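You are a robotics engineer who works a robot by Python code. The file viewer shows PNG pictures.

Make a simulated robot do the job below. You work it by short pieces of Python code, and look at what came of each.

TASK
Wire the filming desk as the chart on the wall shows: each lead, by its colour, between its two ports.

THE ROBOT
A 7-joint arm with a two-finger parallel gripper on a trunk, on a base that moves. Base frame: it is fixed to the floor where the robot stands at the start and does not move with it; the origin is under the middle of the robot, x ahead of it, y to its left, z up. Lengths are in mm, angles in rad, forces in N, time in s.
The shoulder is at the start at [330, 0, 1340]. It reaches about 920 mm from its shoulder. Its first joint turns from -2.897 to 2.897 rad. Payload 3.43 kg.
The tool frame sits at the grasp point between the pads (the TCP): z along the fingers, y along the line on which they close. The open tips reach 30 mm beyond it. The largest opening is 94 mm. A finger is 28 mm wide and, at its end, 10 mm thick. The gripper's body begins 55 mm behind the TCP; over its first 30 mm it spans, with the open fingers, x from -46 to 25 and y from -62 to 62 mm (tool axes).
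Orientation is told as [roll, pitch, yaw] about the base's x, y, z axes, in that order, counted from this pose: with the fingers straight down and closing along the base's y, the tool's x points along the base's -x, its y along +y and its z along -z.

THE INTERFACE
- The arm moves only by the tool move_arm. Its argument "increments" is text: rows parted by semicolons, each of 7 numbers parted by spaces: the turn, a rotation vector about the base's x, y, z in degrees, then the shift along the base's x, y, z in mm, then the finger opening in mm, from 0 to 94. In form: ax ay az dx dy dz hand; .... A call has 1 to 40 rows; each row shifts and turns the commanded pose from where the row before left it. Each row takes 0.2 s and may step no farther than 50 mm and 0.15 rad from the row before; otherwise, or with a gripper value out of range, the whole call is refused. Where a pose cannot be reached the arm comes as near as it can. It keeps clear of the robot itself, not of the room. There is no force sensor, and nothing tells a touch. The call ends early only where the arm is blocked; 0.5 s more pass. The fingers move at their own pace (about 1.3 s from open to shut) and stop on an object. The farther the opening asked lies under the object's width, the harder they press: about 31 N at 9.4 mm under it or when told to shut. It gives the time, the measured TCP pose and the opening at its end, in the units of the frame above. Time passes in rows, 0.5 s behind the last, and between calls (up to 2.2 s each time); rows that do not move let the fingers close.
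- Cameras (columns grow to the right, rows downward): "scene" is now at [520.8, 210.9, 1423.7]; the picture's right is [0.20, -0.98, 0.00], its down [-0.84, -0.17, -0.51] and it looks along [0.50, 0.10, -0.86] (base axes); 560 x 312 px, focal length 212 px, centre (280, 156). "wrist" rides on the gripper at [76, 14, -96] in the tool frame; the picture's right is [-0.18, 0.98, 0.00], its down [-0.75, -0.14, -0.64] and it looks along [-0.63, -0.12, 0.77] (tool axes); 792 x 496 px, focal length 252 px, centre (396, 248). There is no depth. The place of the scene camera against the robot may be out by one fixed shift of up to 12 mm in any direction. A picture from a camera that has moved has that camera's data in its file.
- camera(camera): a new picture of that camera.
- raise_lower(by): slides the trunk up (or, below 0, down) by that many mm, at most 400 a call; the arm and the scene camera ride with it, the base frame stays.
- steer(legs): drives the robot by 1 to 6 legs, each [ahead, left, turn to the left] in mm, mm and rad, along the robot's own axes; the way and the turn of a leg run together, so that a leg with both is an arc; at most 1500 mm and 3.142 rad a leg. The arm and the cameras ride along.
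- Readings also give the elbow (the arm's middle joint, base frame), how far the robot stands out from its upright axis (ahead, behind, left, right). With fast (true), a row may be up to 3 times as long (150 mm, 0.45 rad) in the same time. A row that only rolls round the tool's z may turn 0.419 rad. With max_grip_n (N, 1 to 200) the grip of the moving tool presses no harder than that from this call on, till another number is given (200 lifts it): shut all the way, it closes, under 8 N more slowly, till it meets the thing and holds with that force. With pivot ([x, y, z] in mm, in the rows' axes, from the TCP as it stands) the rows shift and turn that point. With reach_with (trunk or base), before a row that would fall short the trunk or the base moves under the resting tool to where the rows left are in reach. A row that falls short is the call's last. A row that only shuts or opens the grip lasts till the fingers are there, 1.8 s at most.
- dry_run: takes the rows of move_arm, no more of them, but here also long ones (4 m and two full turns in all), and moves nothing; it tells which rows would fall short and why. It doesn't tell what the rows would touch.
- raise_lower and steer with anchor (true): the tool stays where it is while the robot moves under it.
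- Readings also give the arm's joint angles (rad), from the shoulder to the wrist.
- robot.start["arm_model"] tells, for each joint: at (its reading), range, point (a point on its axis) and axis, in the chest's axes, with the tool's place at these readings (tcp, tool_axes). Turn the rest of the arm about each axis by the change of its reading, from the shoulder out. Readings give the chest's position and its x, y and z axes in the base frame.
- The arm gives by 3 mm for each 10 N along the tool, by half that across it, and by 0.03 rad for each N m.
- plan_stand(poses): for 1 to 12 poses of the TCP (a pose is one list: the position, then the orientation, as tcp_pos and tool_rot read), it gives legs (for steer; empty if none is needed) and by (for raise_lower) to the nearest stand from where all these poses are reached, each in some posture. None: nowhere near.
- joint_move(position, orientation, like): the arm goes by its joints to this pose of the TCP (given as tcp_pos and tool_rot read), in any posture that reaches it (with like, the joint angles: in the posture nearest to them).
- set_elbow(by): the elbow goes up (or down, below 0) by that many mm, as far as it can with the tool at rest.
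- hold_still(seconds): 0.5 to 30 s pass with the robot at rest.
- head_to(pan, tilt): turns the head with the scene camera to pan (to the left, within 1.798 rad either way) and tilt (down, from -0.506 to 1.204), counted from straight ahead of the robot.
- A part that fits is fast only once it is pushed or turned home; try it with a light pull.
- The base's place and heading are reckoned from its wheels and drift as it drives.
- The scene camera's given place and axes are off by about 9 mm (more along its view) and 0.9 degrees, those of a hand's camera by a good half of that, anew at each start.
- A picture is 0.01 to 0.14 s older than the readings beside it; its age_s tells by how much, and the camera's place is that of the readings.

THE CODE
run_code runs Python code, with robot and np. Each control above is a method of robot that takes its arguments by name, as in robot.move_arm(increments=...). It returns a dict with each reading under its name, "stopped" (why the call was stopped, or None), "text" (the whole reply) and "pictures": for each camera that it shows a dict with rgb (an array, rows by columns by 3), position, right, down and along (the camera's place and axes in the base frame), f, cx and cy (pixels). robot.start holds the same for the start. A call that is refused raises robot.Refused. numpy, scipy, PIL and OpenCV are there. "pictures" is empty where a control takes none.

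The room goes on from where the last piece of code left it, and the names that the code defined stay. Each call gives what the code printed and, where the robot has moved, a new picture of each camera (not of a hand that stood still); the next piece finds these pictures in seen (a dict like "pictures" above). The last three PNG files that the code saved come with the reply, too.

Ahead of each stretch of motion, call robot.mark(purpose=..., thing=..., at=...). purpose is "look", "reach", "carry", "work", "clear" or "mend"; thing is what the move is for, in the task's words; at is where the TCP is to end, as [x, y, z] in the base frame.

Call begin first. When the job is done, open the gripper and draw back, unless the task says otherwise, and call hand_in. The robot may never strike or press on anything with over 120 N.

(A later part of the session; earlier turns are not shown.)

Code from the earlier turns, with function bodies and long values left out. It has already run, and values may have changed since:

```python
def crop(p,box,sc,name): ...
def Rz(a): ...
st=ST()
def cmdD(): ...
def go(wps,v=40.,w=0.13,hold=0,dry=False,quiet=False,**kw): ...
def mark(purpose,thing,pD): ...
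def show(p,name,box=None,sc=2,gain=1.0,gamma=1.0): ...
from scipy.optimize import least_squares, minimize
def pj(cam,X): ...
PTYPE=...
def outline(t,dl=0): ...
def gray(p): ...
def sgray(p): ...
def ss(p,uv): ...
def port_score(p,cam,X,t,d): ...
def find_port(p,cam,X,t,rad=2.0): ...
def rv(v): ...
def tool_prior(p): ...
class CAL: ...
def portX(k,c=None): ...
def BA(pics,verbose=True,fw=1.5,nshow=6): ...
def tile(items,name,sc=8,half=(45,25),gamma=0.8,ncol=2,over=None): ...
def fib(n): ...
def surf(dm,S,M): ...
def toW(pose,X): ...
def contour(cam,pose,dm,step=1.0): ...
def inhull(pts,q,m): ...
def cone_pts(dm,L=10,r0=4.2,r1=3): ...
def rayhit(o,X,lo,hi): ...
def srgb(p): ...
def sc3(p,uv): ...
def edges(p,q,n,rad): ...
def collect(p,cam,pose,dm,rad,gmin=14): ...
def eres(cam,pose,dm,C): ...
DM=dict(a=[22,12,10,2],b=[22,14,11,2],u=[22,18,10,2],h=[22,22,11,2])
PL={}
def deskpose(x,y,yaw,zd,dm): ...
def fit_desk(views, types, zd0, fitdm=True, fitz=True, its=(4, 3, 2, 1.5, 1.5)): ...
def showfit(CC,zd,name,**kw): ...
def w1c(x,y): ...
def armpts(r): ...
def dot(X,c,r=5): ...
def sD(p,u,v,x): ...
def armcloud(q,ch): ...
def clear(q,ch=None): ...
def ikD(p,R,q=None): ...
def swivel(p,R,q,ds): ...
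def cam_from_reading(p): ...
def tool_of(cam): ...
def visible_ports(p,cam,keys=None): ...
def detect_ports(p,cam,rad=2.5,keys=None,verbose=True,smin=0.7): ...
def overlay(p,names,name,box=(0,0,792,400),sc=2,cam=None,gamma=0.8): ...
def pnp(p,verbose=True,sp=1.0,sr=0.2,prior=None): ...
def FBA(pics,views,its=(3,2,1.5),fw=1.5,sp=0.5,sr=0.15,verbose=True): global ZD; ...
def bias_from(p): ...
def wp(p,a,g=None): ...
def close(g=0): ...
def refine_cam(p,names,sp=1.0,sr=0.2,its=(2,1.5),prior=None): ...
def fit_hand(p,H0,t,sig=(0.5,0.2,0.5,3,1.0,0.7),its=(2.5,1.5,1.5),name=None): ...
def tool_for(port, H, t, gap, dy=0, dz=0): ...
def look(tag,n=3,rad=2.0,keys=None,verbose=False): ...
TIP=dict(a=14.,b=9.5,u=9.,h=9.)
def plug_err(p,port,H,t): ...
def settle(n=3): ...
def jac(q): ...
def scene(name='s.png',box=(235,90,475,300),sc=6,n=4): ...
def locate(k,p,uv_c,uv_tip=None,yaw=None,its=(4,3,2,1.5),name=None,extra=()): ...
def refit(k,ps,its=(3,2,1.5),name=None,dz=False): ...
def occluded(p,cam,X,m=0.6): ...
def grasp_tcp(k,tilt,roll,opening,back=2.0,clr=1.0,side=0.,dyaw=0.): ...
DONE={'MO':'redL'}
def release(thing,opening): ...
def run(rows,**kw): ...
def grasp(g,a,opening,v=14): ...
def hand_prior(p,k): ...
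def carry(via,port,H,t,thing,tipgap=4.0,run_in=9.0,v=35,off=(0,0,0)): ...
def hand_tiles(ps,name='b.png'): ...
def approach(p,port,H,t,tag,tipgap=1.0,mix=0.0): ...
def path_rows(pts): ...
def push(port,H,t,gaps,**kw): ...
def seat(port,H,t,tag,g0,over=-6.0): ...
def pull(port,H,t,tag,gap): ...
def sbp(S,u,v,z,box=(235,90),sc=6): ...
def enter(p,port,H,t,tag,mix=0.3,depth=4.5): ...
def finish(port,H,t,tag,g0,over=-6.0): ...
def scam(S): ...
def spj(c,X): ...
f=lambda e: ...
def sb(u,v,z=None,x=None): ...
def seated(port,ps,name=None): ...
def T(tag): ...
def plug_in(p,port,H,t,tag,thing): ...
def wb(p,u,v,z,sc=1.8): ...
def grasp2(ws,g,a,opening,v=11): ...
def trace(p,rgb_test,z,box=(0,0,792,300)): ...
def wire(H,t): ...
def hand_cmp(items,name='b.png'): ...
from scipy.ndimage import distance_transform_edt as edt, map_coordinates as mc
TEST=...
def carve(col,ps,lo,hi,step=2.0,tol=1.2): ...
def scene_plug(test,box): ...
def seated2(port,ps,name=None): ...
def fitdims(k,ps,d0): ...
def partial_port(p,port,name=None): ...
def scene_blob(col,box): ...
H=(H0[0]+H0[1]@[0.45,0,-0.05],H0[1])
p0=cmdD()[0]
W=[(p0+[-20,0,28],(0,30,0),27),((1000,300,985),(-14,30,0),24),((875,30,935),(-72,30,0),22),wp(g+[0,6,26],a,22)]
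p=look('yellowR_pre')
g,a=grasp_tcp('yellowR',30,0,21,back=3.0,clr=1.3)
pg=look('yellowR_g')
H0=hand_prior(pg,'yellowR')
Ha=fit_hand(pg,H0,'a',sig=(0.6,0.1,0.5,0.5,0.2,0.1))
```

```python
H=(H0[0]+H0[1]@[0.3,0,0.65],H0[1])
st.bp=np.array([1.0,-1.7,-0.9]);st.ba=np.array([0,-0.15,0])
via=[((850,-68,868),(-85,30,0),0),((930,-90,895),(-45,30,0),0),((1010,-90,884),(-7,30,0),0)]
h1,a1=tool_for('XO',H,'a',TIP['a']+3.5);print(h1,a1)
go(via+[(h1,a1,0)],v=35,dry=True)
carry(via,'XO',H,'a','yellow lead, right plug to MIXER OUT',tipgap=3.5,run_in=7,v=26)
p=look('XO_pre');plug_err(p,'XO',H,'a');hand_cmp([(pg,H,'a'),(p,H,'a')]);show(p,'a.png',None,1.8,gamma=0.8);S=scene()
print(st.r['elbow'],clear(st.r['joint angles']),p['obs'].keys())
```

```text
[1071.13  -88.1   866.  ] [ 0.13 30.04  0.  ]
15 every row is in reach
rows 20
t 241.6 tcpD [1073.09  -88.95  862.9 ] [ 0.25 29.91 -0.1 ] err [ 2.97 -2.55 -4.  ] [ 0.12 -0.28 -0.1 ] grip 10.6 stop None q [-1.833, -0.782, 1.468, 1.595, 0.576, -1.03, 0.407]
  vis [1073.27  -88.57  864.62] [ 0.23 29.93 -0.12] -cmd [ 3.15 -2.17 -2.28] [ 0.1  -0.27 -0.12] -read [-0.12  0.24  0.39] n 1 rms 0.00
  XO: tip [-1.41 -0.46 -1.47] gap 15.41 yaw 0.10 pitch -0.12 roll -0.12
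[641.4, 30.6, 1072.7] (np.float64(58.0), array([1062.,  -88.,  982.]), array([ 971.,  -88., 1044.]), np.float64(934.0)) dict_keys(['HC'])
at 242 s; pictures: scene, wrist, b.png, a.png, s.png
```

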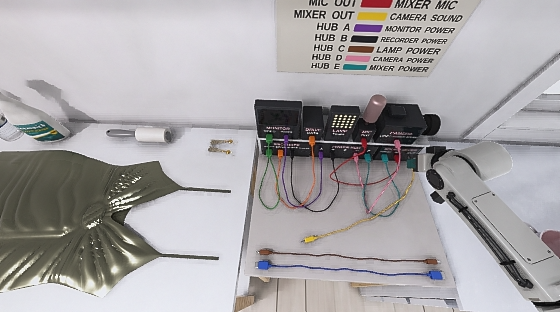

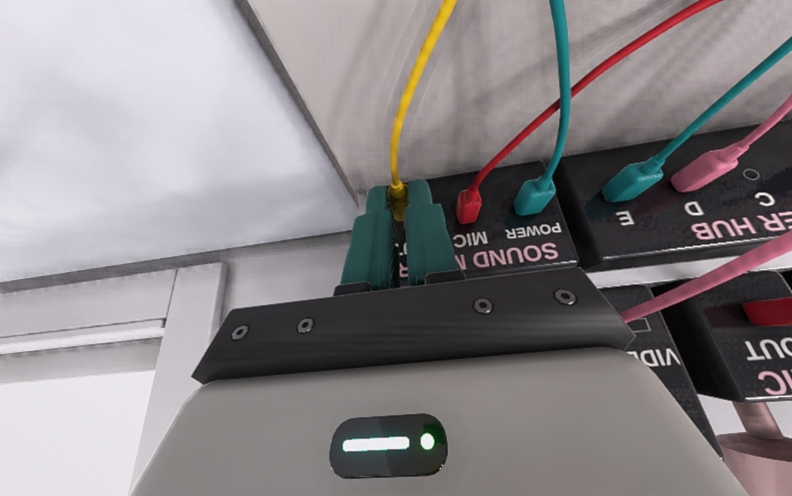

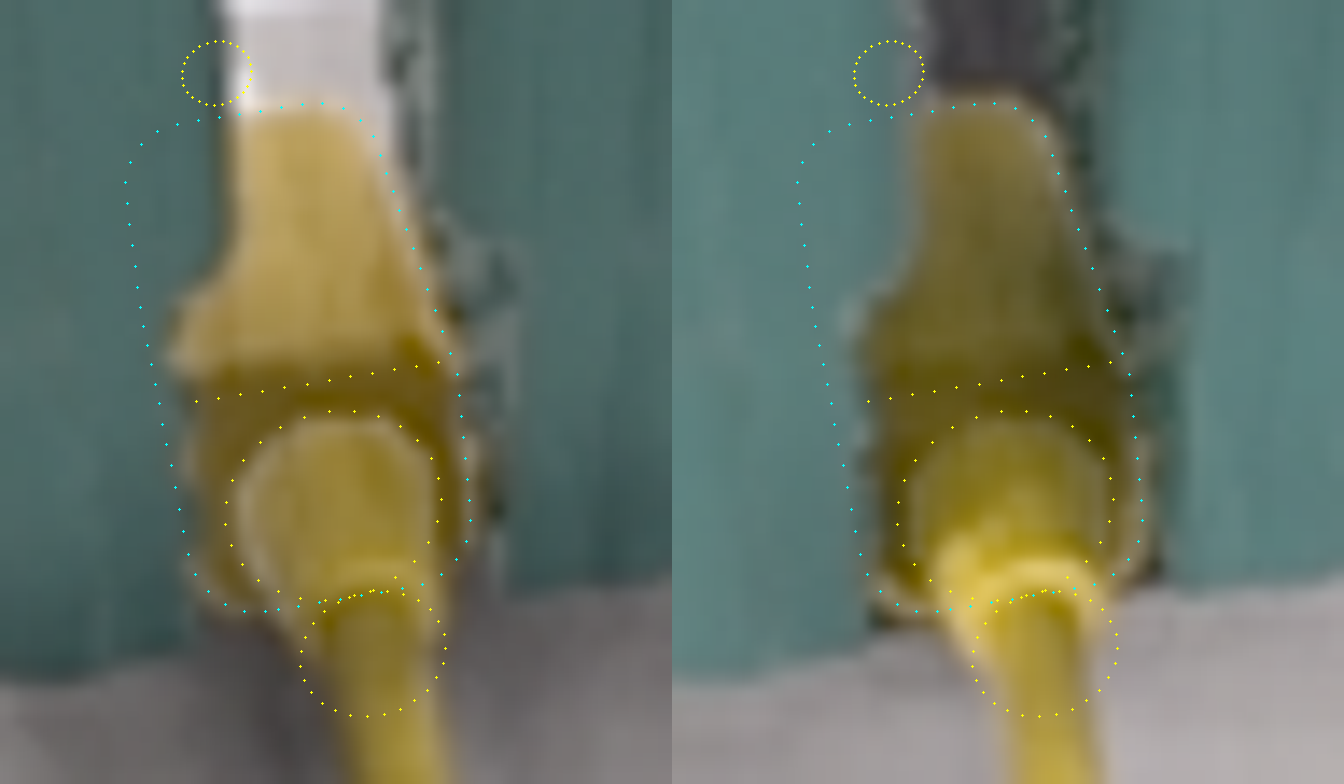

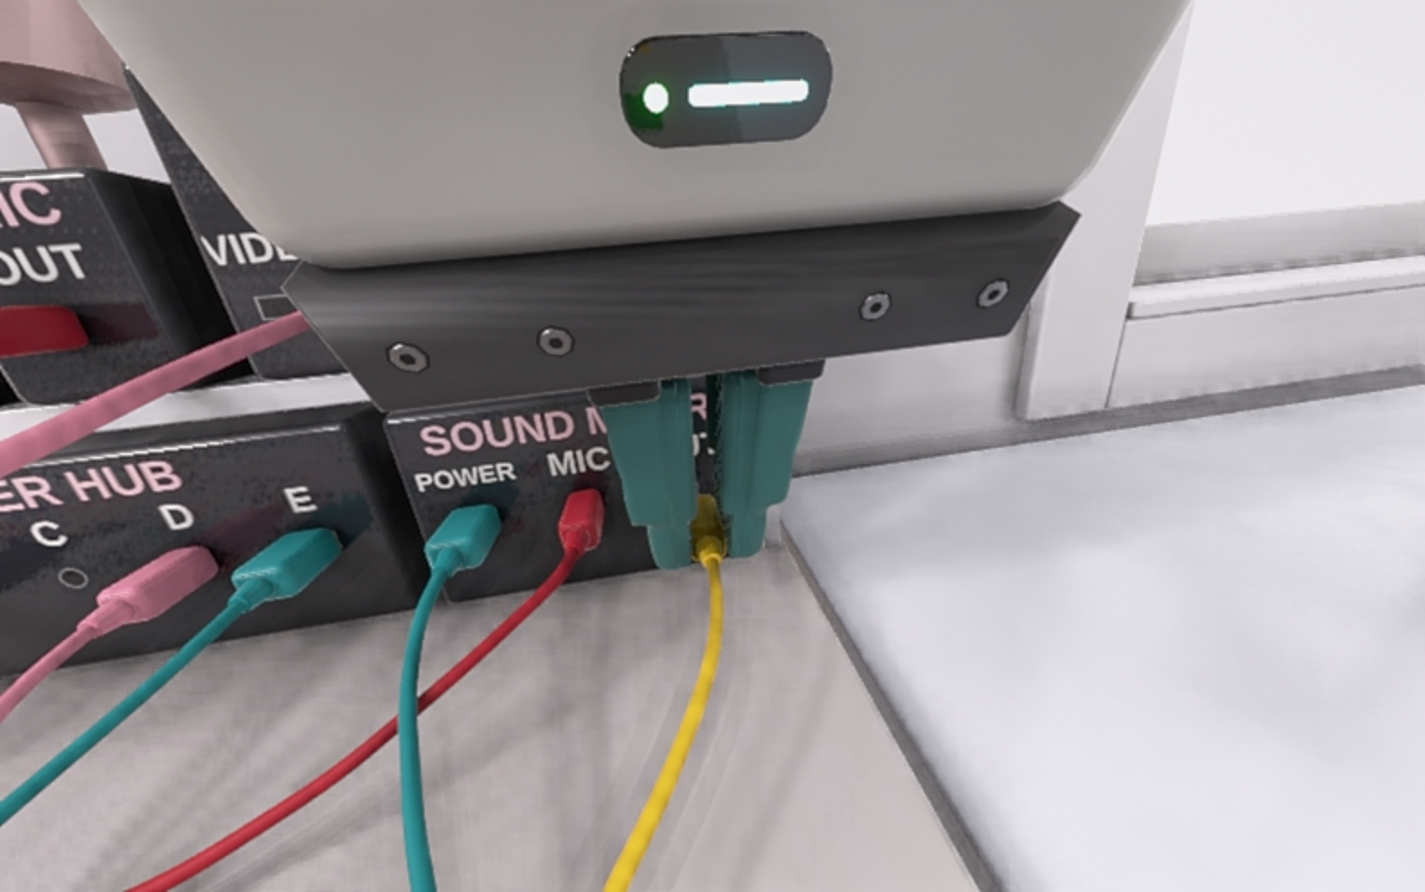

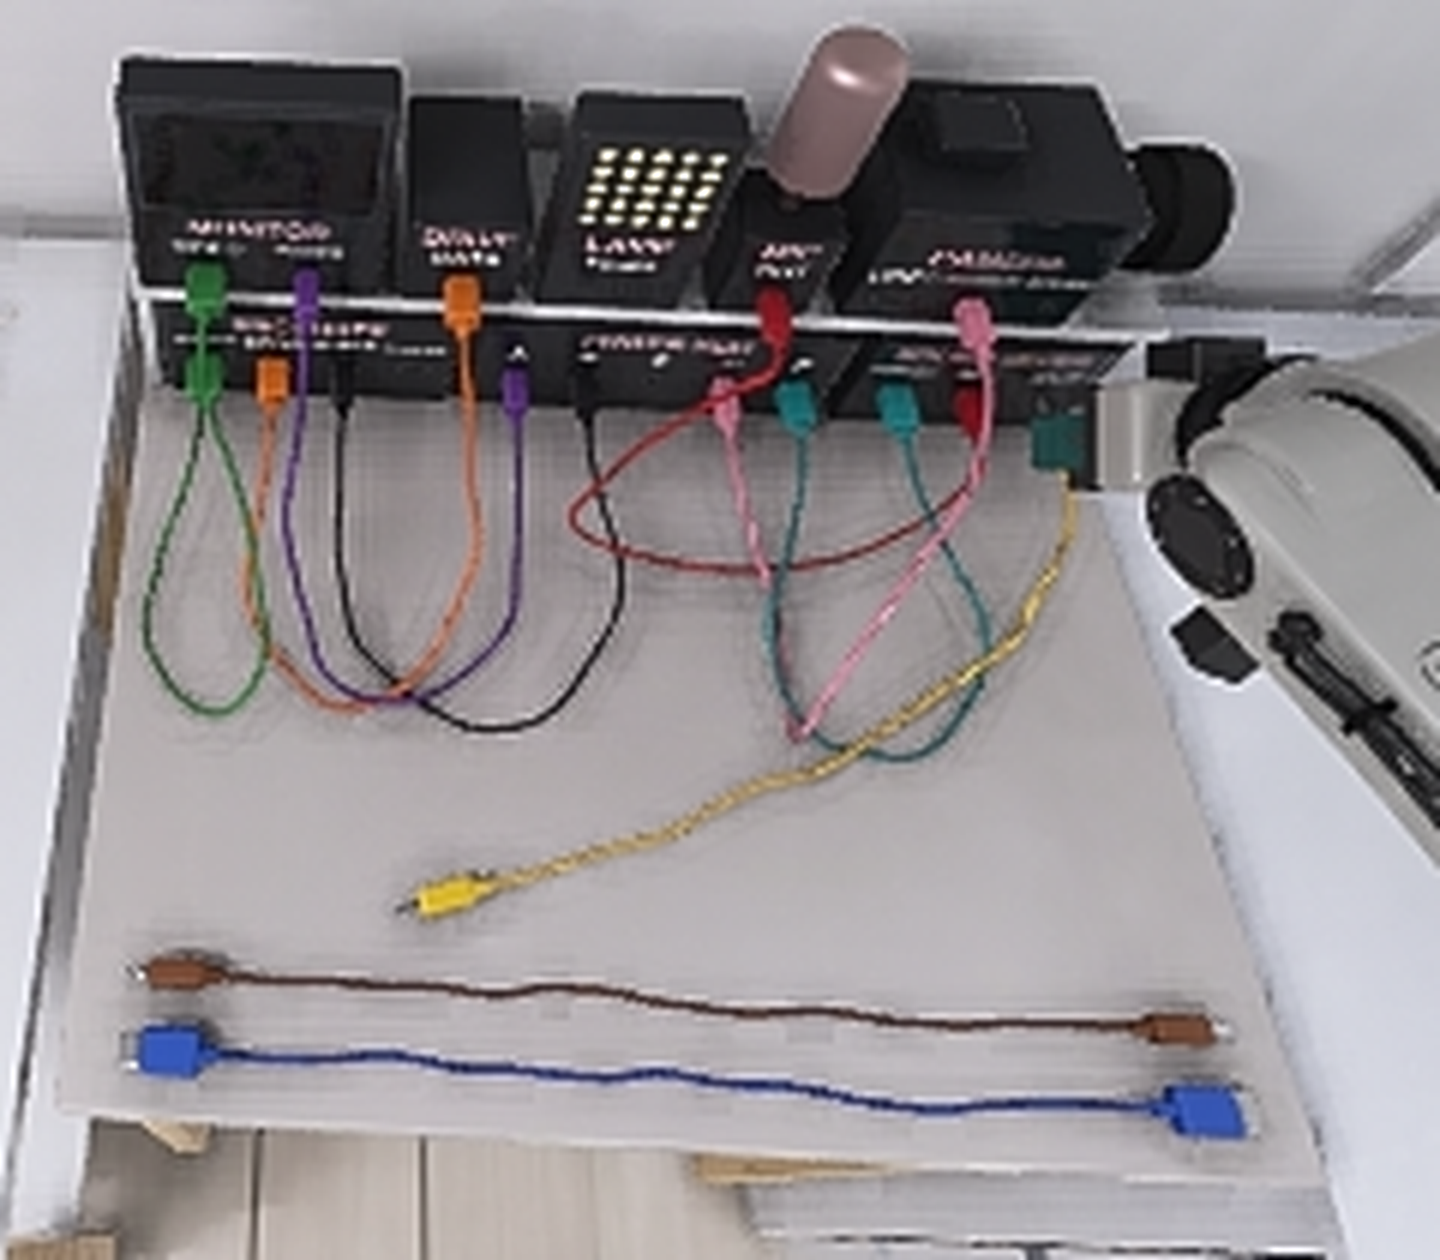

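```python
def pnp2(p,plugs,name=None,sp=1.0,sr=0.2,verbose=True):
    tp,tR=tool_prior(p);ks=list(p['obs']);N=Rz(-CAL.sl);n=len(plugs)
    def cam(e):
        R=rv(e[3:6]/100)@tR;return (tp+e[:3]+R@CAL.tm,R@CAL.Rm)
    def po(x,i):
        y=x[7+6*i:13+6*i];A=N@rv(np.radians(y[3:]));return (portX(plugs[i])+N@(y[:3]+[0.25,0,0])-A[:,0]*13,A),DM[PTYPE[plugs[i]]]+np.array([1,1,1,0])*(0.5+x[6])
    x=np.r_[p['e'],np.zeros(1+6*n)];sig=np.r_[[sp]*3,[sr]*3,0.15,[0.25,0.1,0.1,2,0.7,0.5]*n]
    for rad in(2.5,1.5,1.5):
        CC=[collect(p,cam(x),*po(x,i),rad,gmin=12) for i in range(n)]
        def res(x):
            c=cam(x);r=[x/sig]+[eres(c,*po(x,i),CC[i])/0.7 for i in range(n) if len(CC[i][0])]
            if ks: r.append((pj(c,[portX(k) for k in ks])-np.array([p['obs'][k] for k in ks])).ravel()/0.12)
            return np.concatenate(r)
        s=least_squares(res,x,loss='soft_l1',f_scale=1.5);x=s.x
    old=tool_of(p['cam'])[0];p['cam']=cam(x);p['e']=x[:6].copy()
    if verbose: print('  pnp2 shift',(tool_of(p['cam'])[0]-old).round(2),'e',x[:6].round(2),[(plugs[i],len(CC[i][0]),eres(p['cam'],*po(x,i),CC[i]).std().round(2).item()) for i in range(n) if len(CC[i][0])])
    if name: tile([(p,pj(p['cam'],po(x,i)[0][0])) for i in range(n)],name,sc=6,half=(45,32),ncol=2,over=[[(contour(p['cam'],*po(x,i),1)[2],(0,255,255)),(CC[i][2],(255,255,0))] for i in range(n)],gamma=0.6)
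pnp2(p,['XM','XP','HE','HD'],'b.png');plug_err(p,'XO',H,'a')
# test on a picture with a known good result
q=dict(T('HD_pull'));q['obs']={};pnp2(q,['XM','XP','HE']);plug_err(q,'HD',DONE['HD']['H'],'b')
q=dict(T('CP_pull'));q['obs']={};pnp2(q,['XM','HD','HE','MO']);plug_err(q,'CP',DONE['CP']['H'],'b')
```

```text
pnp2 shift [-0.06 -0.08  0.32] e [-0.18  0.16  0.71 -0.07  0.03  0.02] [('XM', 82, 0.15), ('XP', 108, 0.14), ('HE', 133, 0.21), ('HD', 144, 0.15)]
  XO: tip [-1.48 -0.57 -1.17] gap 15.48 yaw 0.10 pitch -0.14 roll -0.18
  pnp2 shift [-0.03 -0.15  0.08] e [ 0.06 -1.13  0.29  0.01  0.   -0.  ] [('XM', 105, 0.15), ('XP', 102, 0.16), ('HE', 82, 0.14)]
  HD: tip [ 9.46 -0.01  0.17] gap 0.04 yaw 0.39 pitch 0.36 roll 0.36
  pnp2 shift [-0.12 -0.06  0.  ] e [ 0.01 -0.69  0.33  0.05 -0.03 -0.02] [('XM', 91, 0.18), ('HD', 110, 0.19), ('HE', 115, 0.2), ('MO', 114, 0.18)]
  CP: tip [ 9.47 -0.21  0.31] gap 0.03 yaw 0.10 pitch 0.34 roll -0.09
at 242 s; pictures: b.png
```

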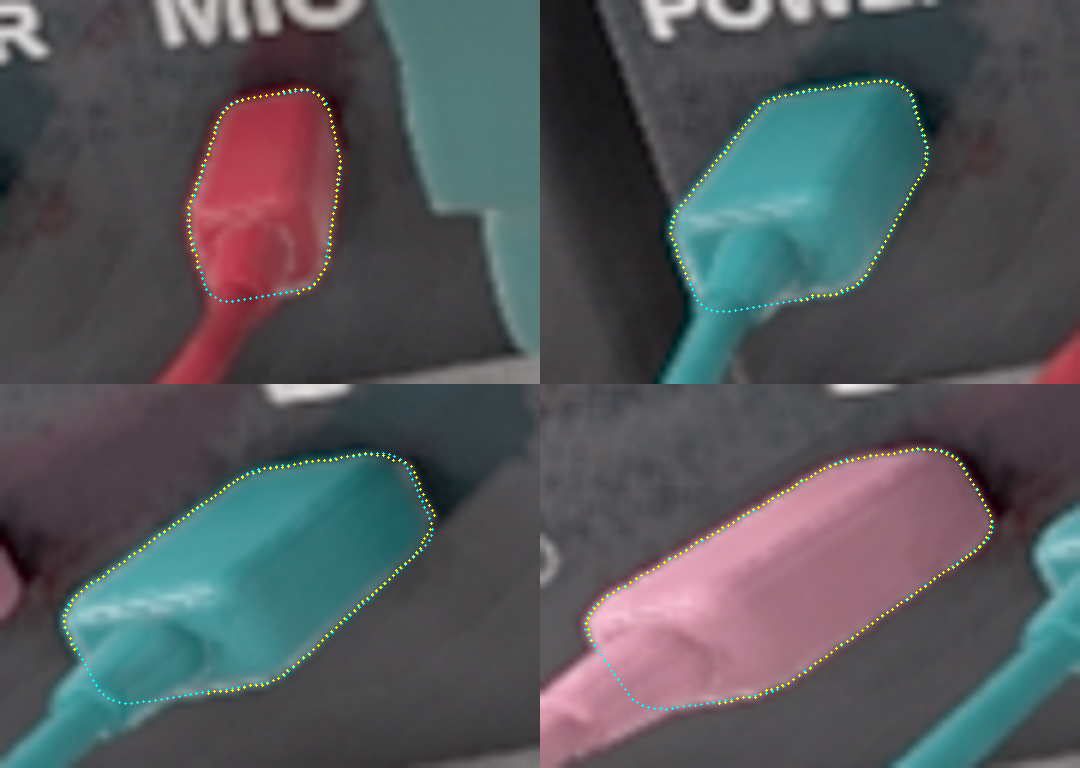

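```python
_look0=look;LM=[]
def look(tag,**kw):
    p=_look0(tag,**kw)
    if LM: pnp2(p,LM)
    return p
LM=['XM','XP','HE','HD']
plug_in(p,'XO',H,'a','XO','yellow lead, right plug into MIXER OUT')
```

```text
XO: tip [-1.48 -0.57 -1.17] gap 15.48 yaw 0.10 pitch -0.14 roll -0.18
t 242.4 tcpD [1073.56  -89.17  865.5 ] [ 0.17 30.14  0.05] err [ 2.79 -3.13 -2.09] [ 0.13 -0.19 -0.13] grip 10.6 stop None q [-1.827, -0.782, 1.468, 1.6, 0.579, -1.025, 0.405]
  vis [1072.41  -88.68  865.71] [ 0.1  30.18  0.08] -cmd [ 1.64 -2.64 -1.88] [ 0.07 -0.15 -0.1 ] -read [-0.37  0.36  0.18] n 1 rms 0.00
  pnp2 shift [-0.18 -0.4   0.26] e [-0.55 -0.04  0.44 -0.02  0.04  0.09] [('XM', 81, 0.15), ('XP', 107, 0.14), ('HE', 130, 0.21), ('HD', 142, 0.14)]
  XO: tip [-2.34 -0.95  0.07] gap 16.34 yaw 0.00 pitch 0.12 roll 0.06
  XO: tip [-2.34 -0.95  0.07] gap 16.34 yaw 0.00 pitch 0.12 roll 0.06
t 243.8 tcpD [1079.42  -86.96  866.9 ] [ 0.42 30.02  0.2 ] err [ 2.03 -1.62 -0.71] [ 0.39 -0.22  0.06] grip 10.6 stop None q [-1.854, -0.792, 1.48, 1.58, 0.595, -1.021, 0.405]
  vis [1079.06  -87.83  866.17] [ 0.36 29.99  0.18] -cmd [ 1.66 -2.49 -1.44] [ 0.33 -0.25  0.04] -read [ 0.16 -0.33 -0.54] n 1 rms 0.00
  pnp2 shift [-0.24 -0.39  0.22] e [-0.09 -0.72 -0.32 -0.06  0.05  0.  ] [('XM', 86, 0.12), ('XP', 112, 0.14), ('HE', 140, 0.24), ('HD', 151, 0.15)]
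  XO: tip [4.15 0.14 0.33] gap 9.85 yaw 0.24 pitch -0.07 roll 0.17
t 245.1 tcpD [1089.01  -87.69  866.2 ] [ 0.19 29.51  0.2 ] err [-3.88 -2.39 -1.41] [ 0.16 -0.74  0.06] grip 10.6 stop None q [-1.901, -0.808, 1.501, 1.539, 0.613, -1.018, 0.412]
  vis [1088.68  -87.87  866.04] [ 0.14 29.5   0.17] -cmd [-4.21 -2.57 -1.57] [ 0.11 -0.75  0.03] -read [0. 0. 0.] n 0 rms nan
  pnp2 shift [ 0.21 -0.16  0.59] e [ 0.21 -0.16  0.59 -0.01  0.03  0.02] [('XM', 93, 0.13), ('XP', 123, 0.14), ('HE', 152, 0.22), ('HD', 170, 0.13)]
  XO: tip [13.99  0.13  0.2 ] gap 0.01 yaw 0.03 pitch -0.56 roll 0.16
t 245.8 tcpD [1088.53  -87.57  865.7 ] [ 0.25 30.31 -0.  ] err [ 3.34 -2.25 -1.91] [ 0.22  0.06 -0.14] grip 10.6 stop None q [-1.887, -0.799, 1.494, 1.548, 0.593, -1.007, 0.414]
  vis [1088.18  -87.41  865.65] [ 0.2  30.3   0.01] -cmd [ 3.   -2.09 -1.96] [ 0.17  0.05 -0.14] -read [0. 0. 0.] n 0 rms nan
  pnp2 shift [ 0.47 -0.51  0.43] e [ 0.47 -0.51  0.43  0.01  0.04 -0.02] [('XM', 92, 0.13), ('XP', 122, 0.14), ('HE', 156, 0.23), ('HD', 170, 0.15)]
  XO: tip [14.14  0.19  0.26] gap -0.14 yaw 0.06 pitch 0.23 roll 0.01
at 246 s; pictures: scene, wrist, b.png
```

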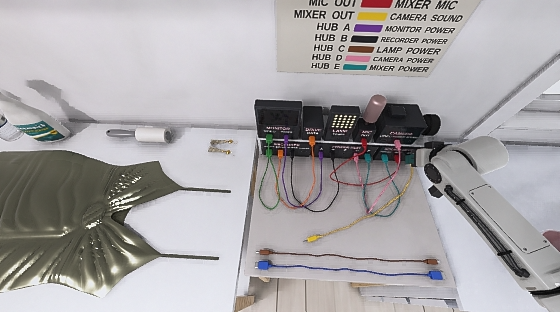

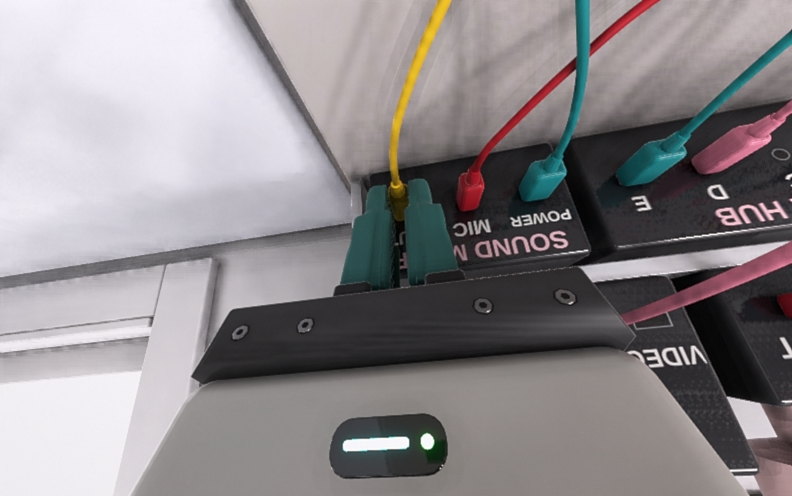

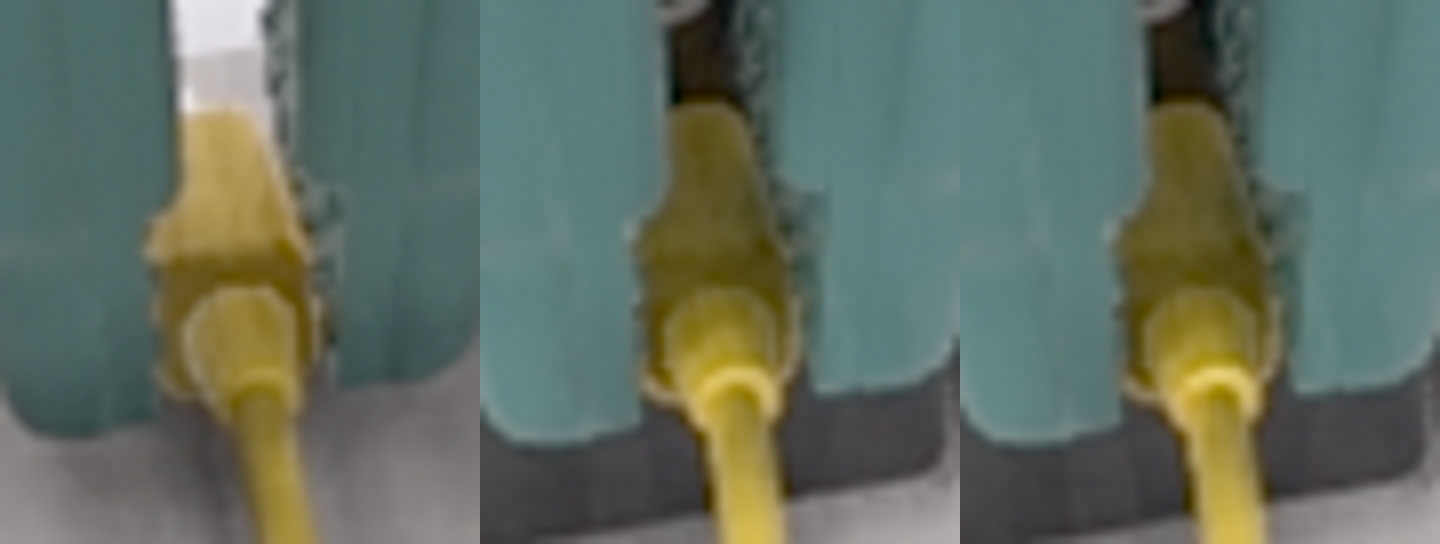

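```python
DONE['XO']=dict(H=H);LM=[]
S=scene()
TEST['yellow']=lambda r,g,b:(r>b*2.0)&(g>b*1.8)&(r>120)
print(scene_blob('yellow',(380,830,560,960)))
crop(S,(290,220,345,255),20,'b.png')
```

```text
42 466.42857142857144 892.1428571428571
[851.24 228.27 805.55]
at 246 s; pictures: s.png, b.png
```

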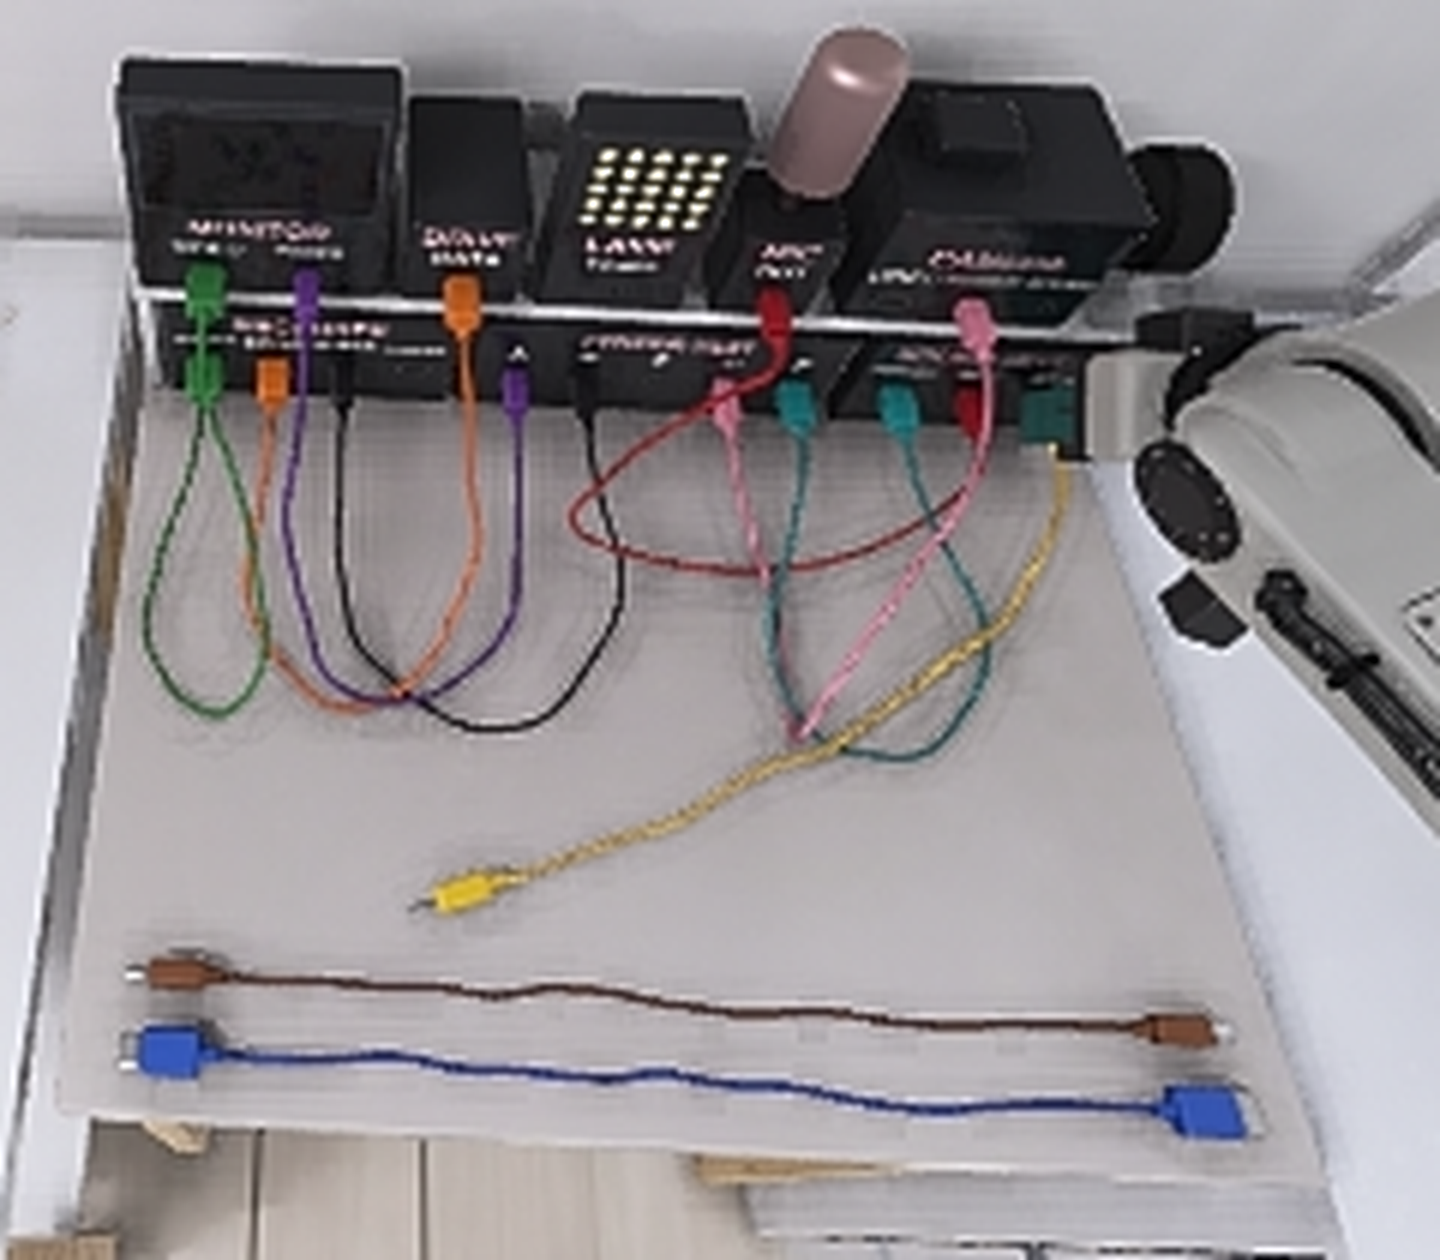

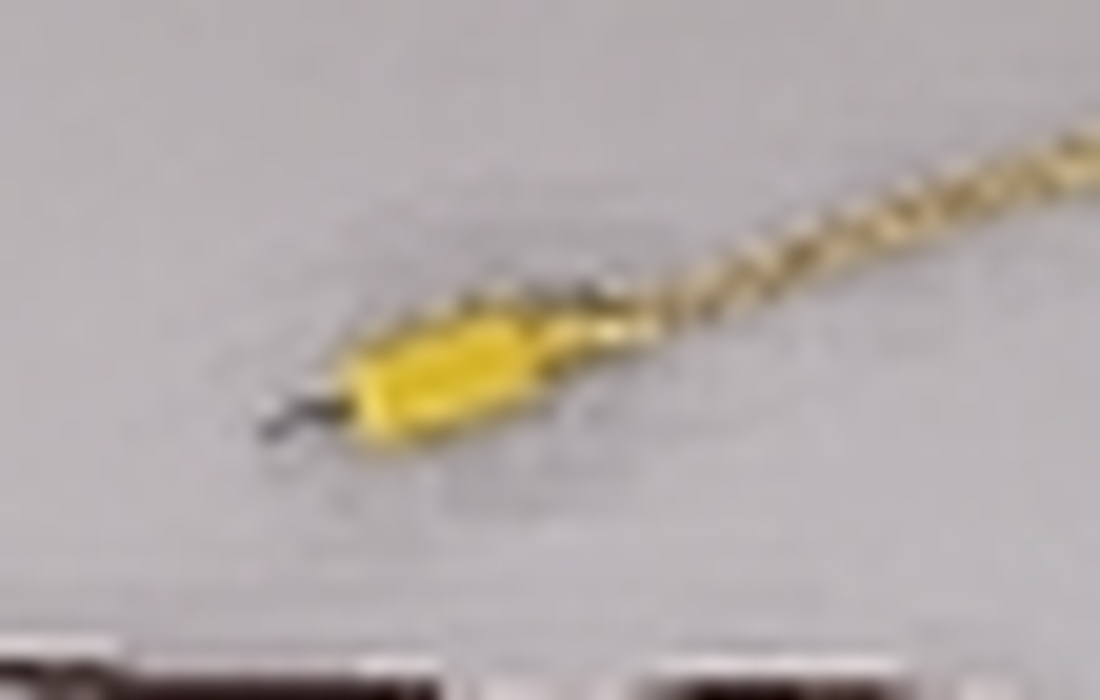

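```python
PL['yellowL']=np.array([850.8,229.0,107.5])
st.bp=np.array([1.3,-1.7,-0.5]);st.ba=np.array([0,-0.1,0])
g,a=grasp_tcp('yellowL',30,0,24,back=2.8,clr=1.2);print(g,a)
p0=cmdD()[0]
W=[(p0+[-22,0,30],(0,30,0),20),((1010,-60,952),(18,30,0),22),((905,105,945),(78,30,0),24),wp(g+[2,-6,26],a,24)]
go(W,v=45,dry=True)
release('yellow lead, right plug',20)
mark('reach','yellow lead, left plug',g)
go(W,v=42,hold=1)
p=look('yellowL_pre');refit('yellowL',[p],its=(3,2,1.5,1.5),name='b.png');show(p,'a.png',None,1.8,gamma=0.8);S=scene()
print(st.r['elbow'],clear(st.r['joint angles']))
```

```text
[855.89 212.86 833.73] [107.5  30.    0. ]
18 every row is in reach
t 246.7 tcpD [1087.03  -88.25  865.5 ] [ 0.25 30.31 -0.  ] err [ 1.85 -2.93 -2.11] [ 0.22  0.06 -0.14] grip 19.6 stop None q [-1.883, -0.798, 1.492, 1.552, 0.592, -1.009, 0.414]
t 251.0 tcpD [859.04 206.96 859.3 ] [107.51  30.08  -0.1 ] err [ 2.45 -1.6  -0.93] [ 0.01 -0.02 -0.1 ] grip 23.9 stop None q [-1.864, -0.846, 1.089, 2.093, 1.145, -1.276, -0.948]
  vis [858.94 206.8  859.41] [107.47  30.08  -0.11] -cmd [ 2.35 -1.76 -0.82] [-0.03 -0.02 -0.11] -read [0. 0. 0.] n 0 rms nan
   yellowL [850.06 233.44 109.51  -0.  ] [(79, 0.33)]
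[651.8, 28.3, 1080.9] (np.float64(175.1), array([ 945.,  123., 1039.]), array([ 890.,  109., 1036.]), np.float64(926.0))
at 251 s; pictures: scene, wrist, b.png, a.png, s.png
```

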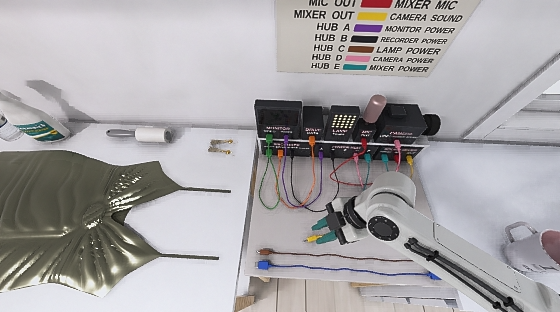

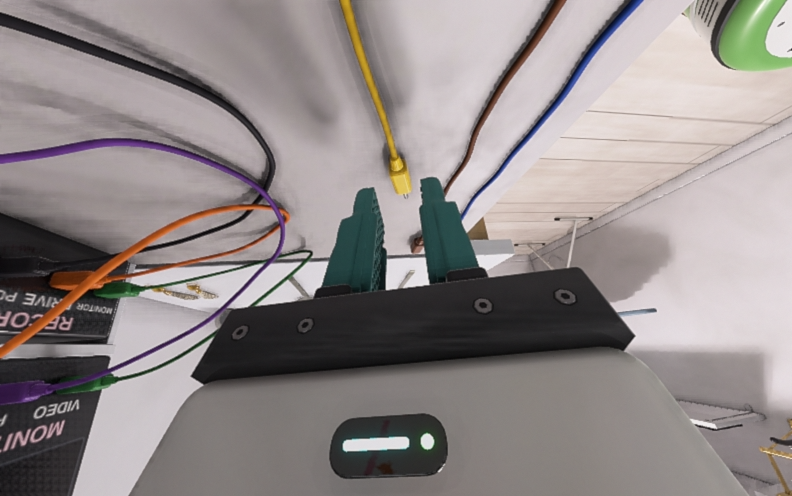

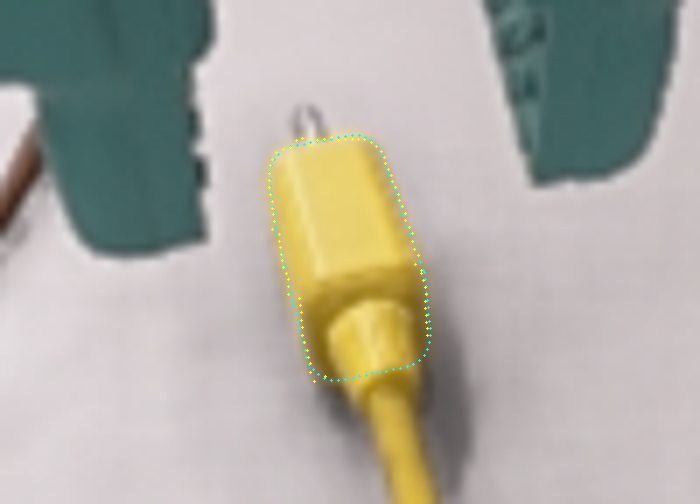

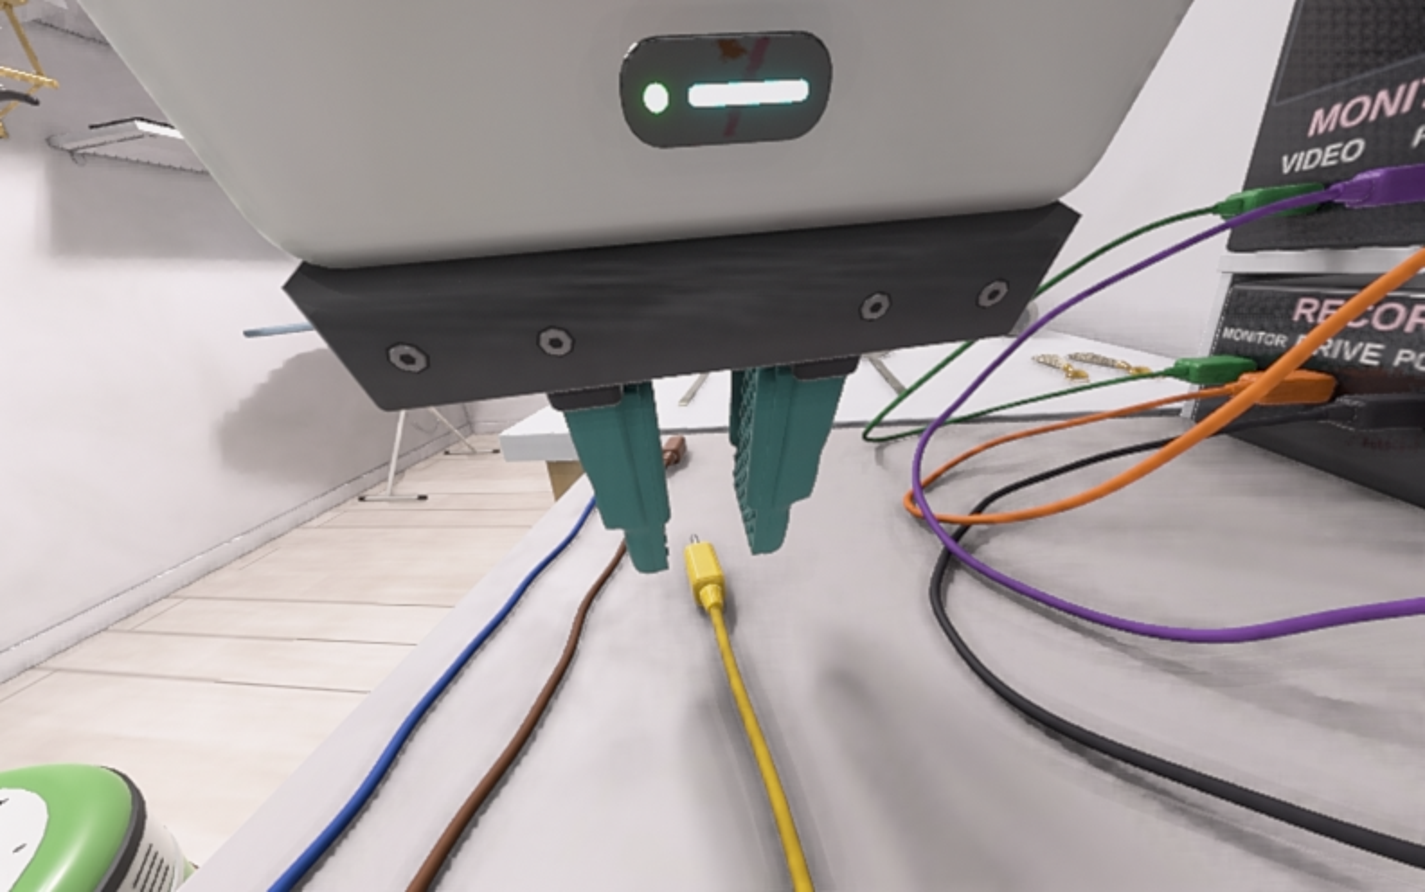

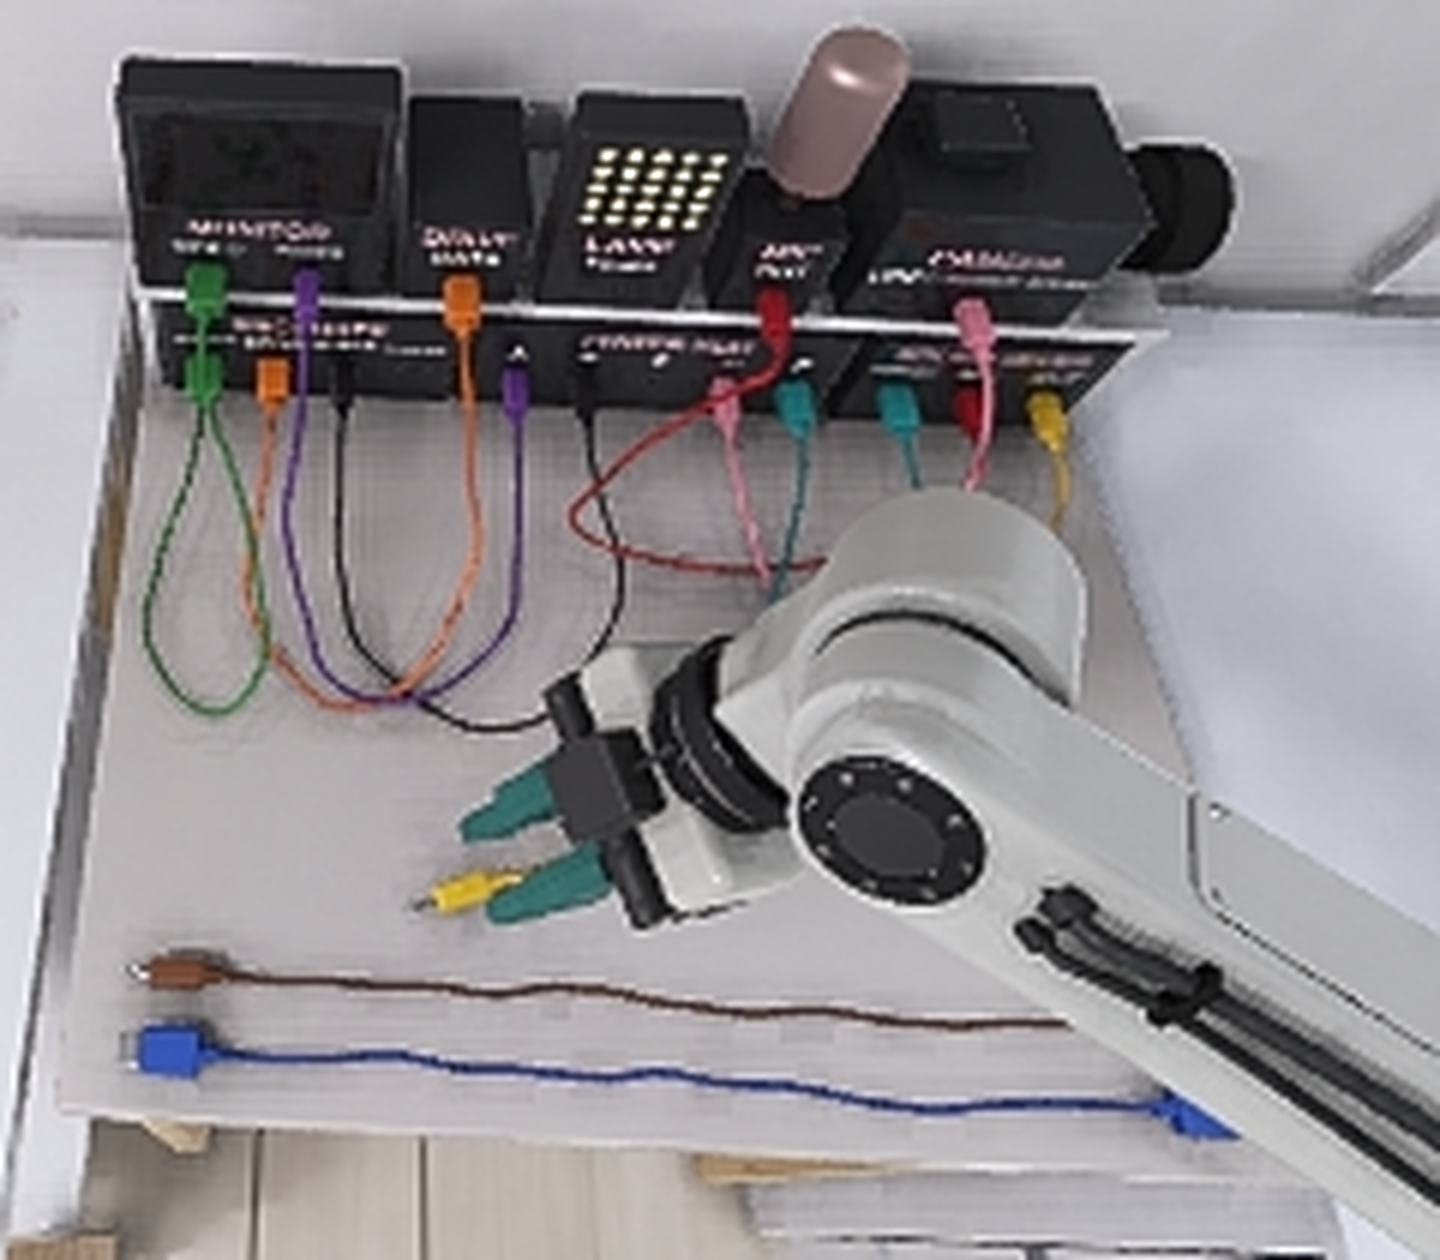

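```python
st.bp=np.array([1.7,-1.8,-0.6]);st.ba=np.array([0.0,-0.05,0.])
g,a=grasp_tcp('yellowL',30,0,22,back=3.3,clr=1.3);print(g,a)
mark('reach','yellow lead, left plug',g)
grasp(g,a,22)
pg=look('yellowL_g');H0=hand_prior(pg,'yellowL');Ha=fit_hand(pg,H0,'a',sig=(0.6,0.1,0.5,0.5,0.2,0.1))
hand_cmp([(pg,H0,'a'),(T('yellowR_g'),DONE['XO']['H'],'a')]);print(st.r['elbow'],clear(st.r['joint angles']))
```

```text
[855.88 217.02 833.83] [109.51  30.     0.  ]
t 252.7 tcpD [858.37 217.6  831.8 ] [109.37  30.14   0.05] err [ 4.19 -1.22 -2.63] [-0.14  0.09  0.05] grip 10.9 stop None q [-1.902, -0.813, 1.07, 2.019, 1.126, -1.248, -0.998]
  vis [858.33 217.2  832.11] [109.4   30.16   0.02] -cmd [ 4.14 -1.62 -2.33] [-0.11  0.11  0.02] -read [0. 0. 0.] n 0 rms nan
  off-centre before closing 2.38 yaw diff -0.1
  finger front corner behind body front 3.9, low corner [-15.1    0.    -6.42]
in hand: d [ 0.62 -0.    1.    0.05 -0.05 -0.09] sd [0.6  0.08 0.43 0.49 0.2  0.13] n 33 rms 0.54
[652.1, 43.6, 1074.0] (np.float64(172.3), array([ 948.,  135., 1011.]), array([ 893.,  121., 1010.]), np.float64(900.0))
at 253 s; pictures: scene, wrist, b.png
```

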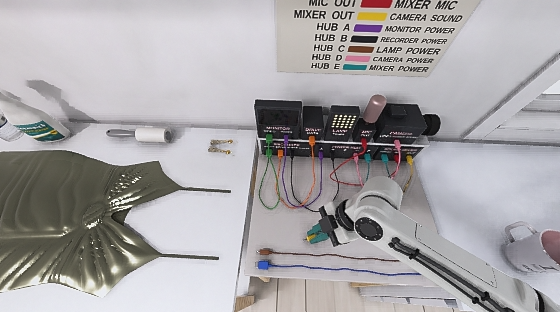

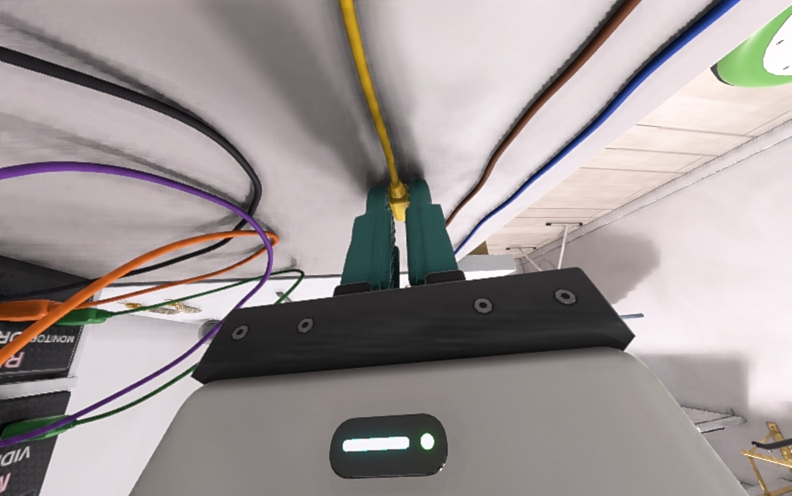

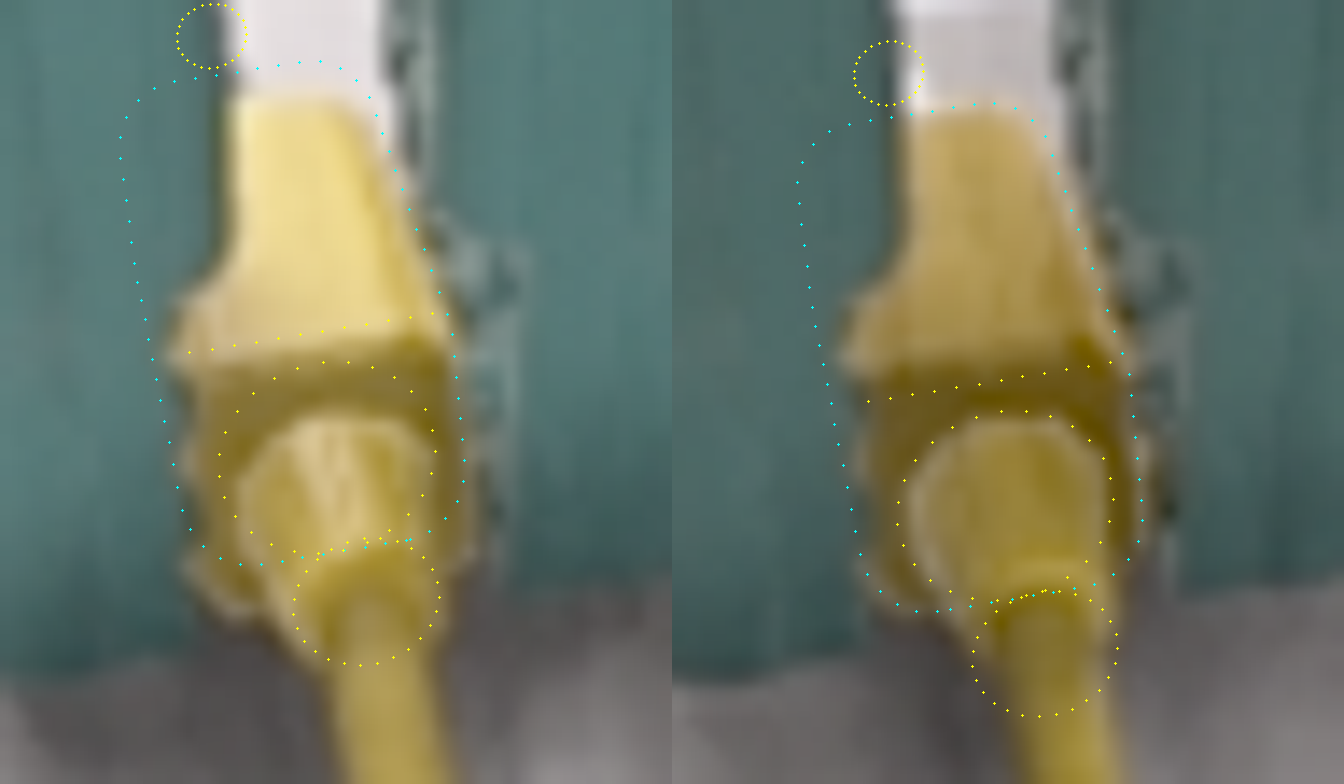

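```python
q0=dict(T('yellowL_pre'));pnp2(q0,['RM','RD','MV','MP'],sp=1.5,sr=0.08);PLs=PL['yellowL'].copy();refit('yellowL',[q0],its=(2,1.5))
q1=dict(pg);pnp2(q1,['RM','MV'],'a.png',sp=1.5,sr=0.08);H1=hand_prior(q1,'yellowL')
def reg(pa,pb,c,half=(9,9)):
    A=pa['f32'].mean(2);B=pb['f32'].mean(2);u0,v0=int(c[0]),int(c[1])
    V,U=np.mgrid[v0-half[1]:v0+half[1]+1,u0-half[0]:u0+half[0]+1]
    from scipy.ndimage import gaussian_filter as gf
    hp=lambda I:gf(I,0.6)-gf(I,2.5)
    A,B=hp(A),hp(B);a=A[V,U].ravel();a=(a-a.mean())/a.std();best=[]
    for du in np.arange(-2,2.01,.1):
        for dv in np.arange(-4,4.01,.1):
            b=mc(B,[V+dv,U+du],order=1).ravel();best.append(((a*(b-b.mean())/b.std()).mean(),du,dv))
    return np.round(max(best),2)
Hx=DONE['XO']['H'];cc=pj((CAL.tm,CAL.Rm),Hx[0]-Hx[1][:,0]*13);print(cc,reg(T('yellowR_g'),pg,cc))
for dxx in(1,): 
    print('image shift per mm along / up',pj((CAL.tm,CAL.Rm),Hx[0]-Hx[1][:,0]*12)-cc,pj((CAL.tm,CAL.Rm),Hx[0]-Hx[1][:,0]*13+Hx[1][:,2])-cc)
```

```text
pnp2 shift [ 0.08 -0.6  -0.24] e [ 0.08 -0.6  -0.24  0.01 -0.    0.01] [('RM', 89, 0.62), ('RD', 92, 0.41), ('MV', 91, 0.37), ('MP', 74, 0.18)]
   yellowL [850.24 232.43 109.55  -0.  ] [(79, 0.33)]
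  pnp2 shift [-0.43 -0.89  1.08] e [-0.43 -0.89  1.08  0.   -0.01 -0.  ] [('RM', 95, 0.28), ('MV', 128, 0.24)]
  off-centre before closing 1.85 yaw diff -0.1
  finger front corner behind body front 3.6, low corner [-14.78   0.    -5.34]
[398.17 191.79] [0.73 0.   0.3 ]
image shift per mm along / up [0.26 0.97] [0.17 1.55]
at 253 s; pictures: a.png
```

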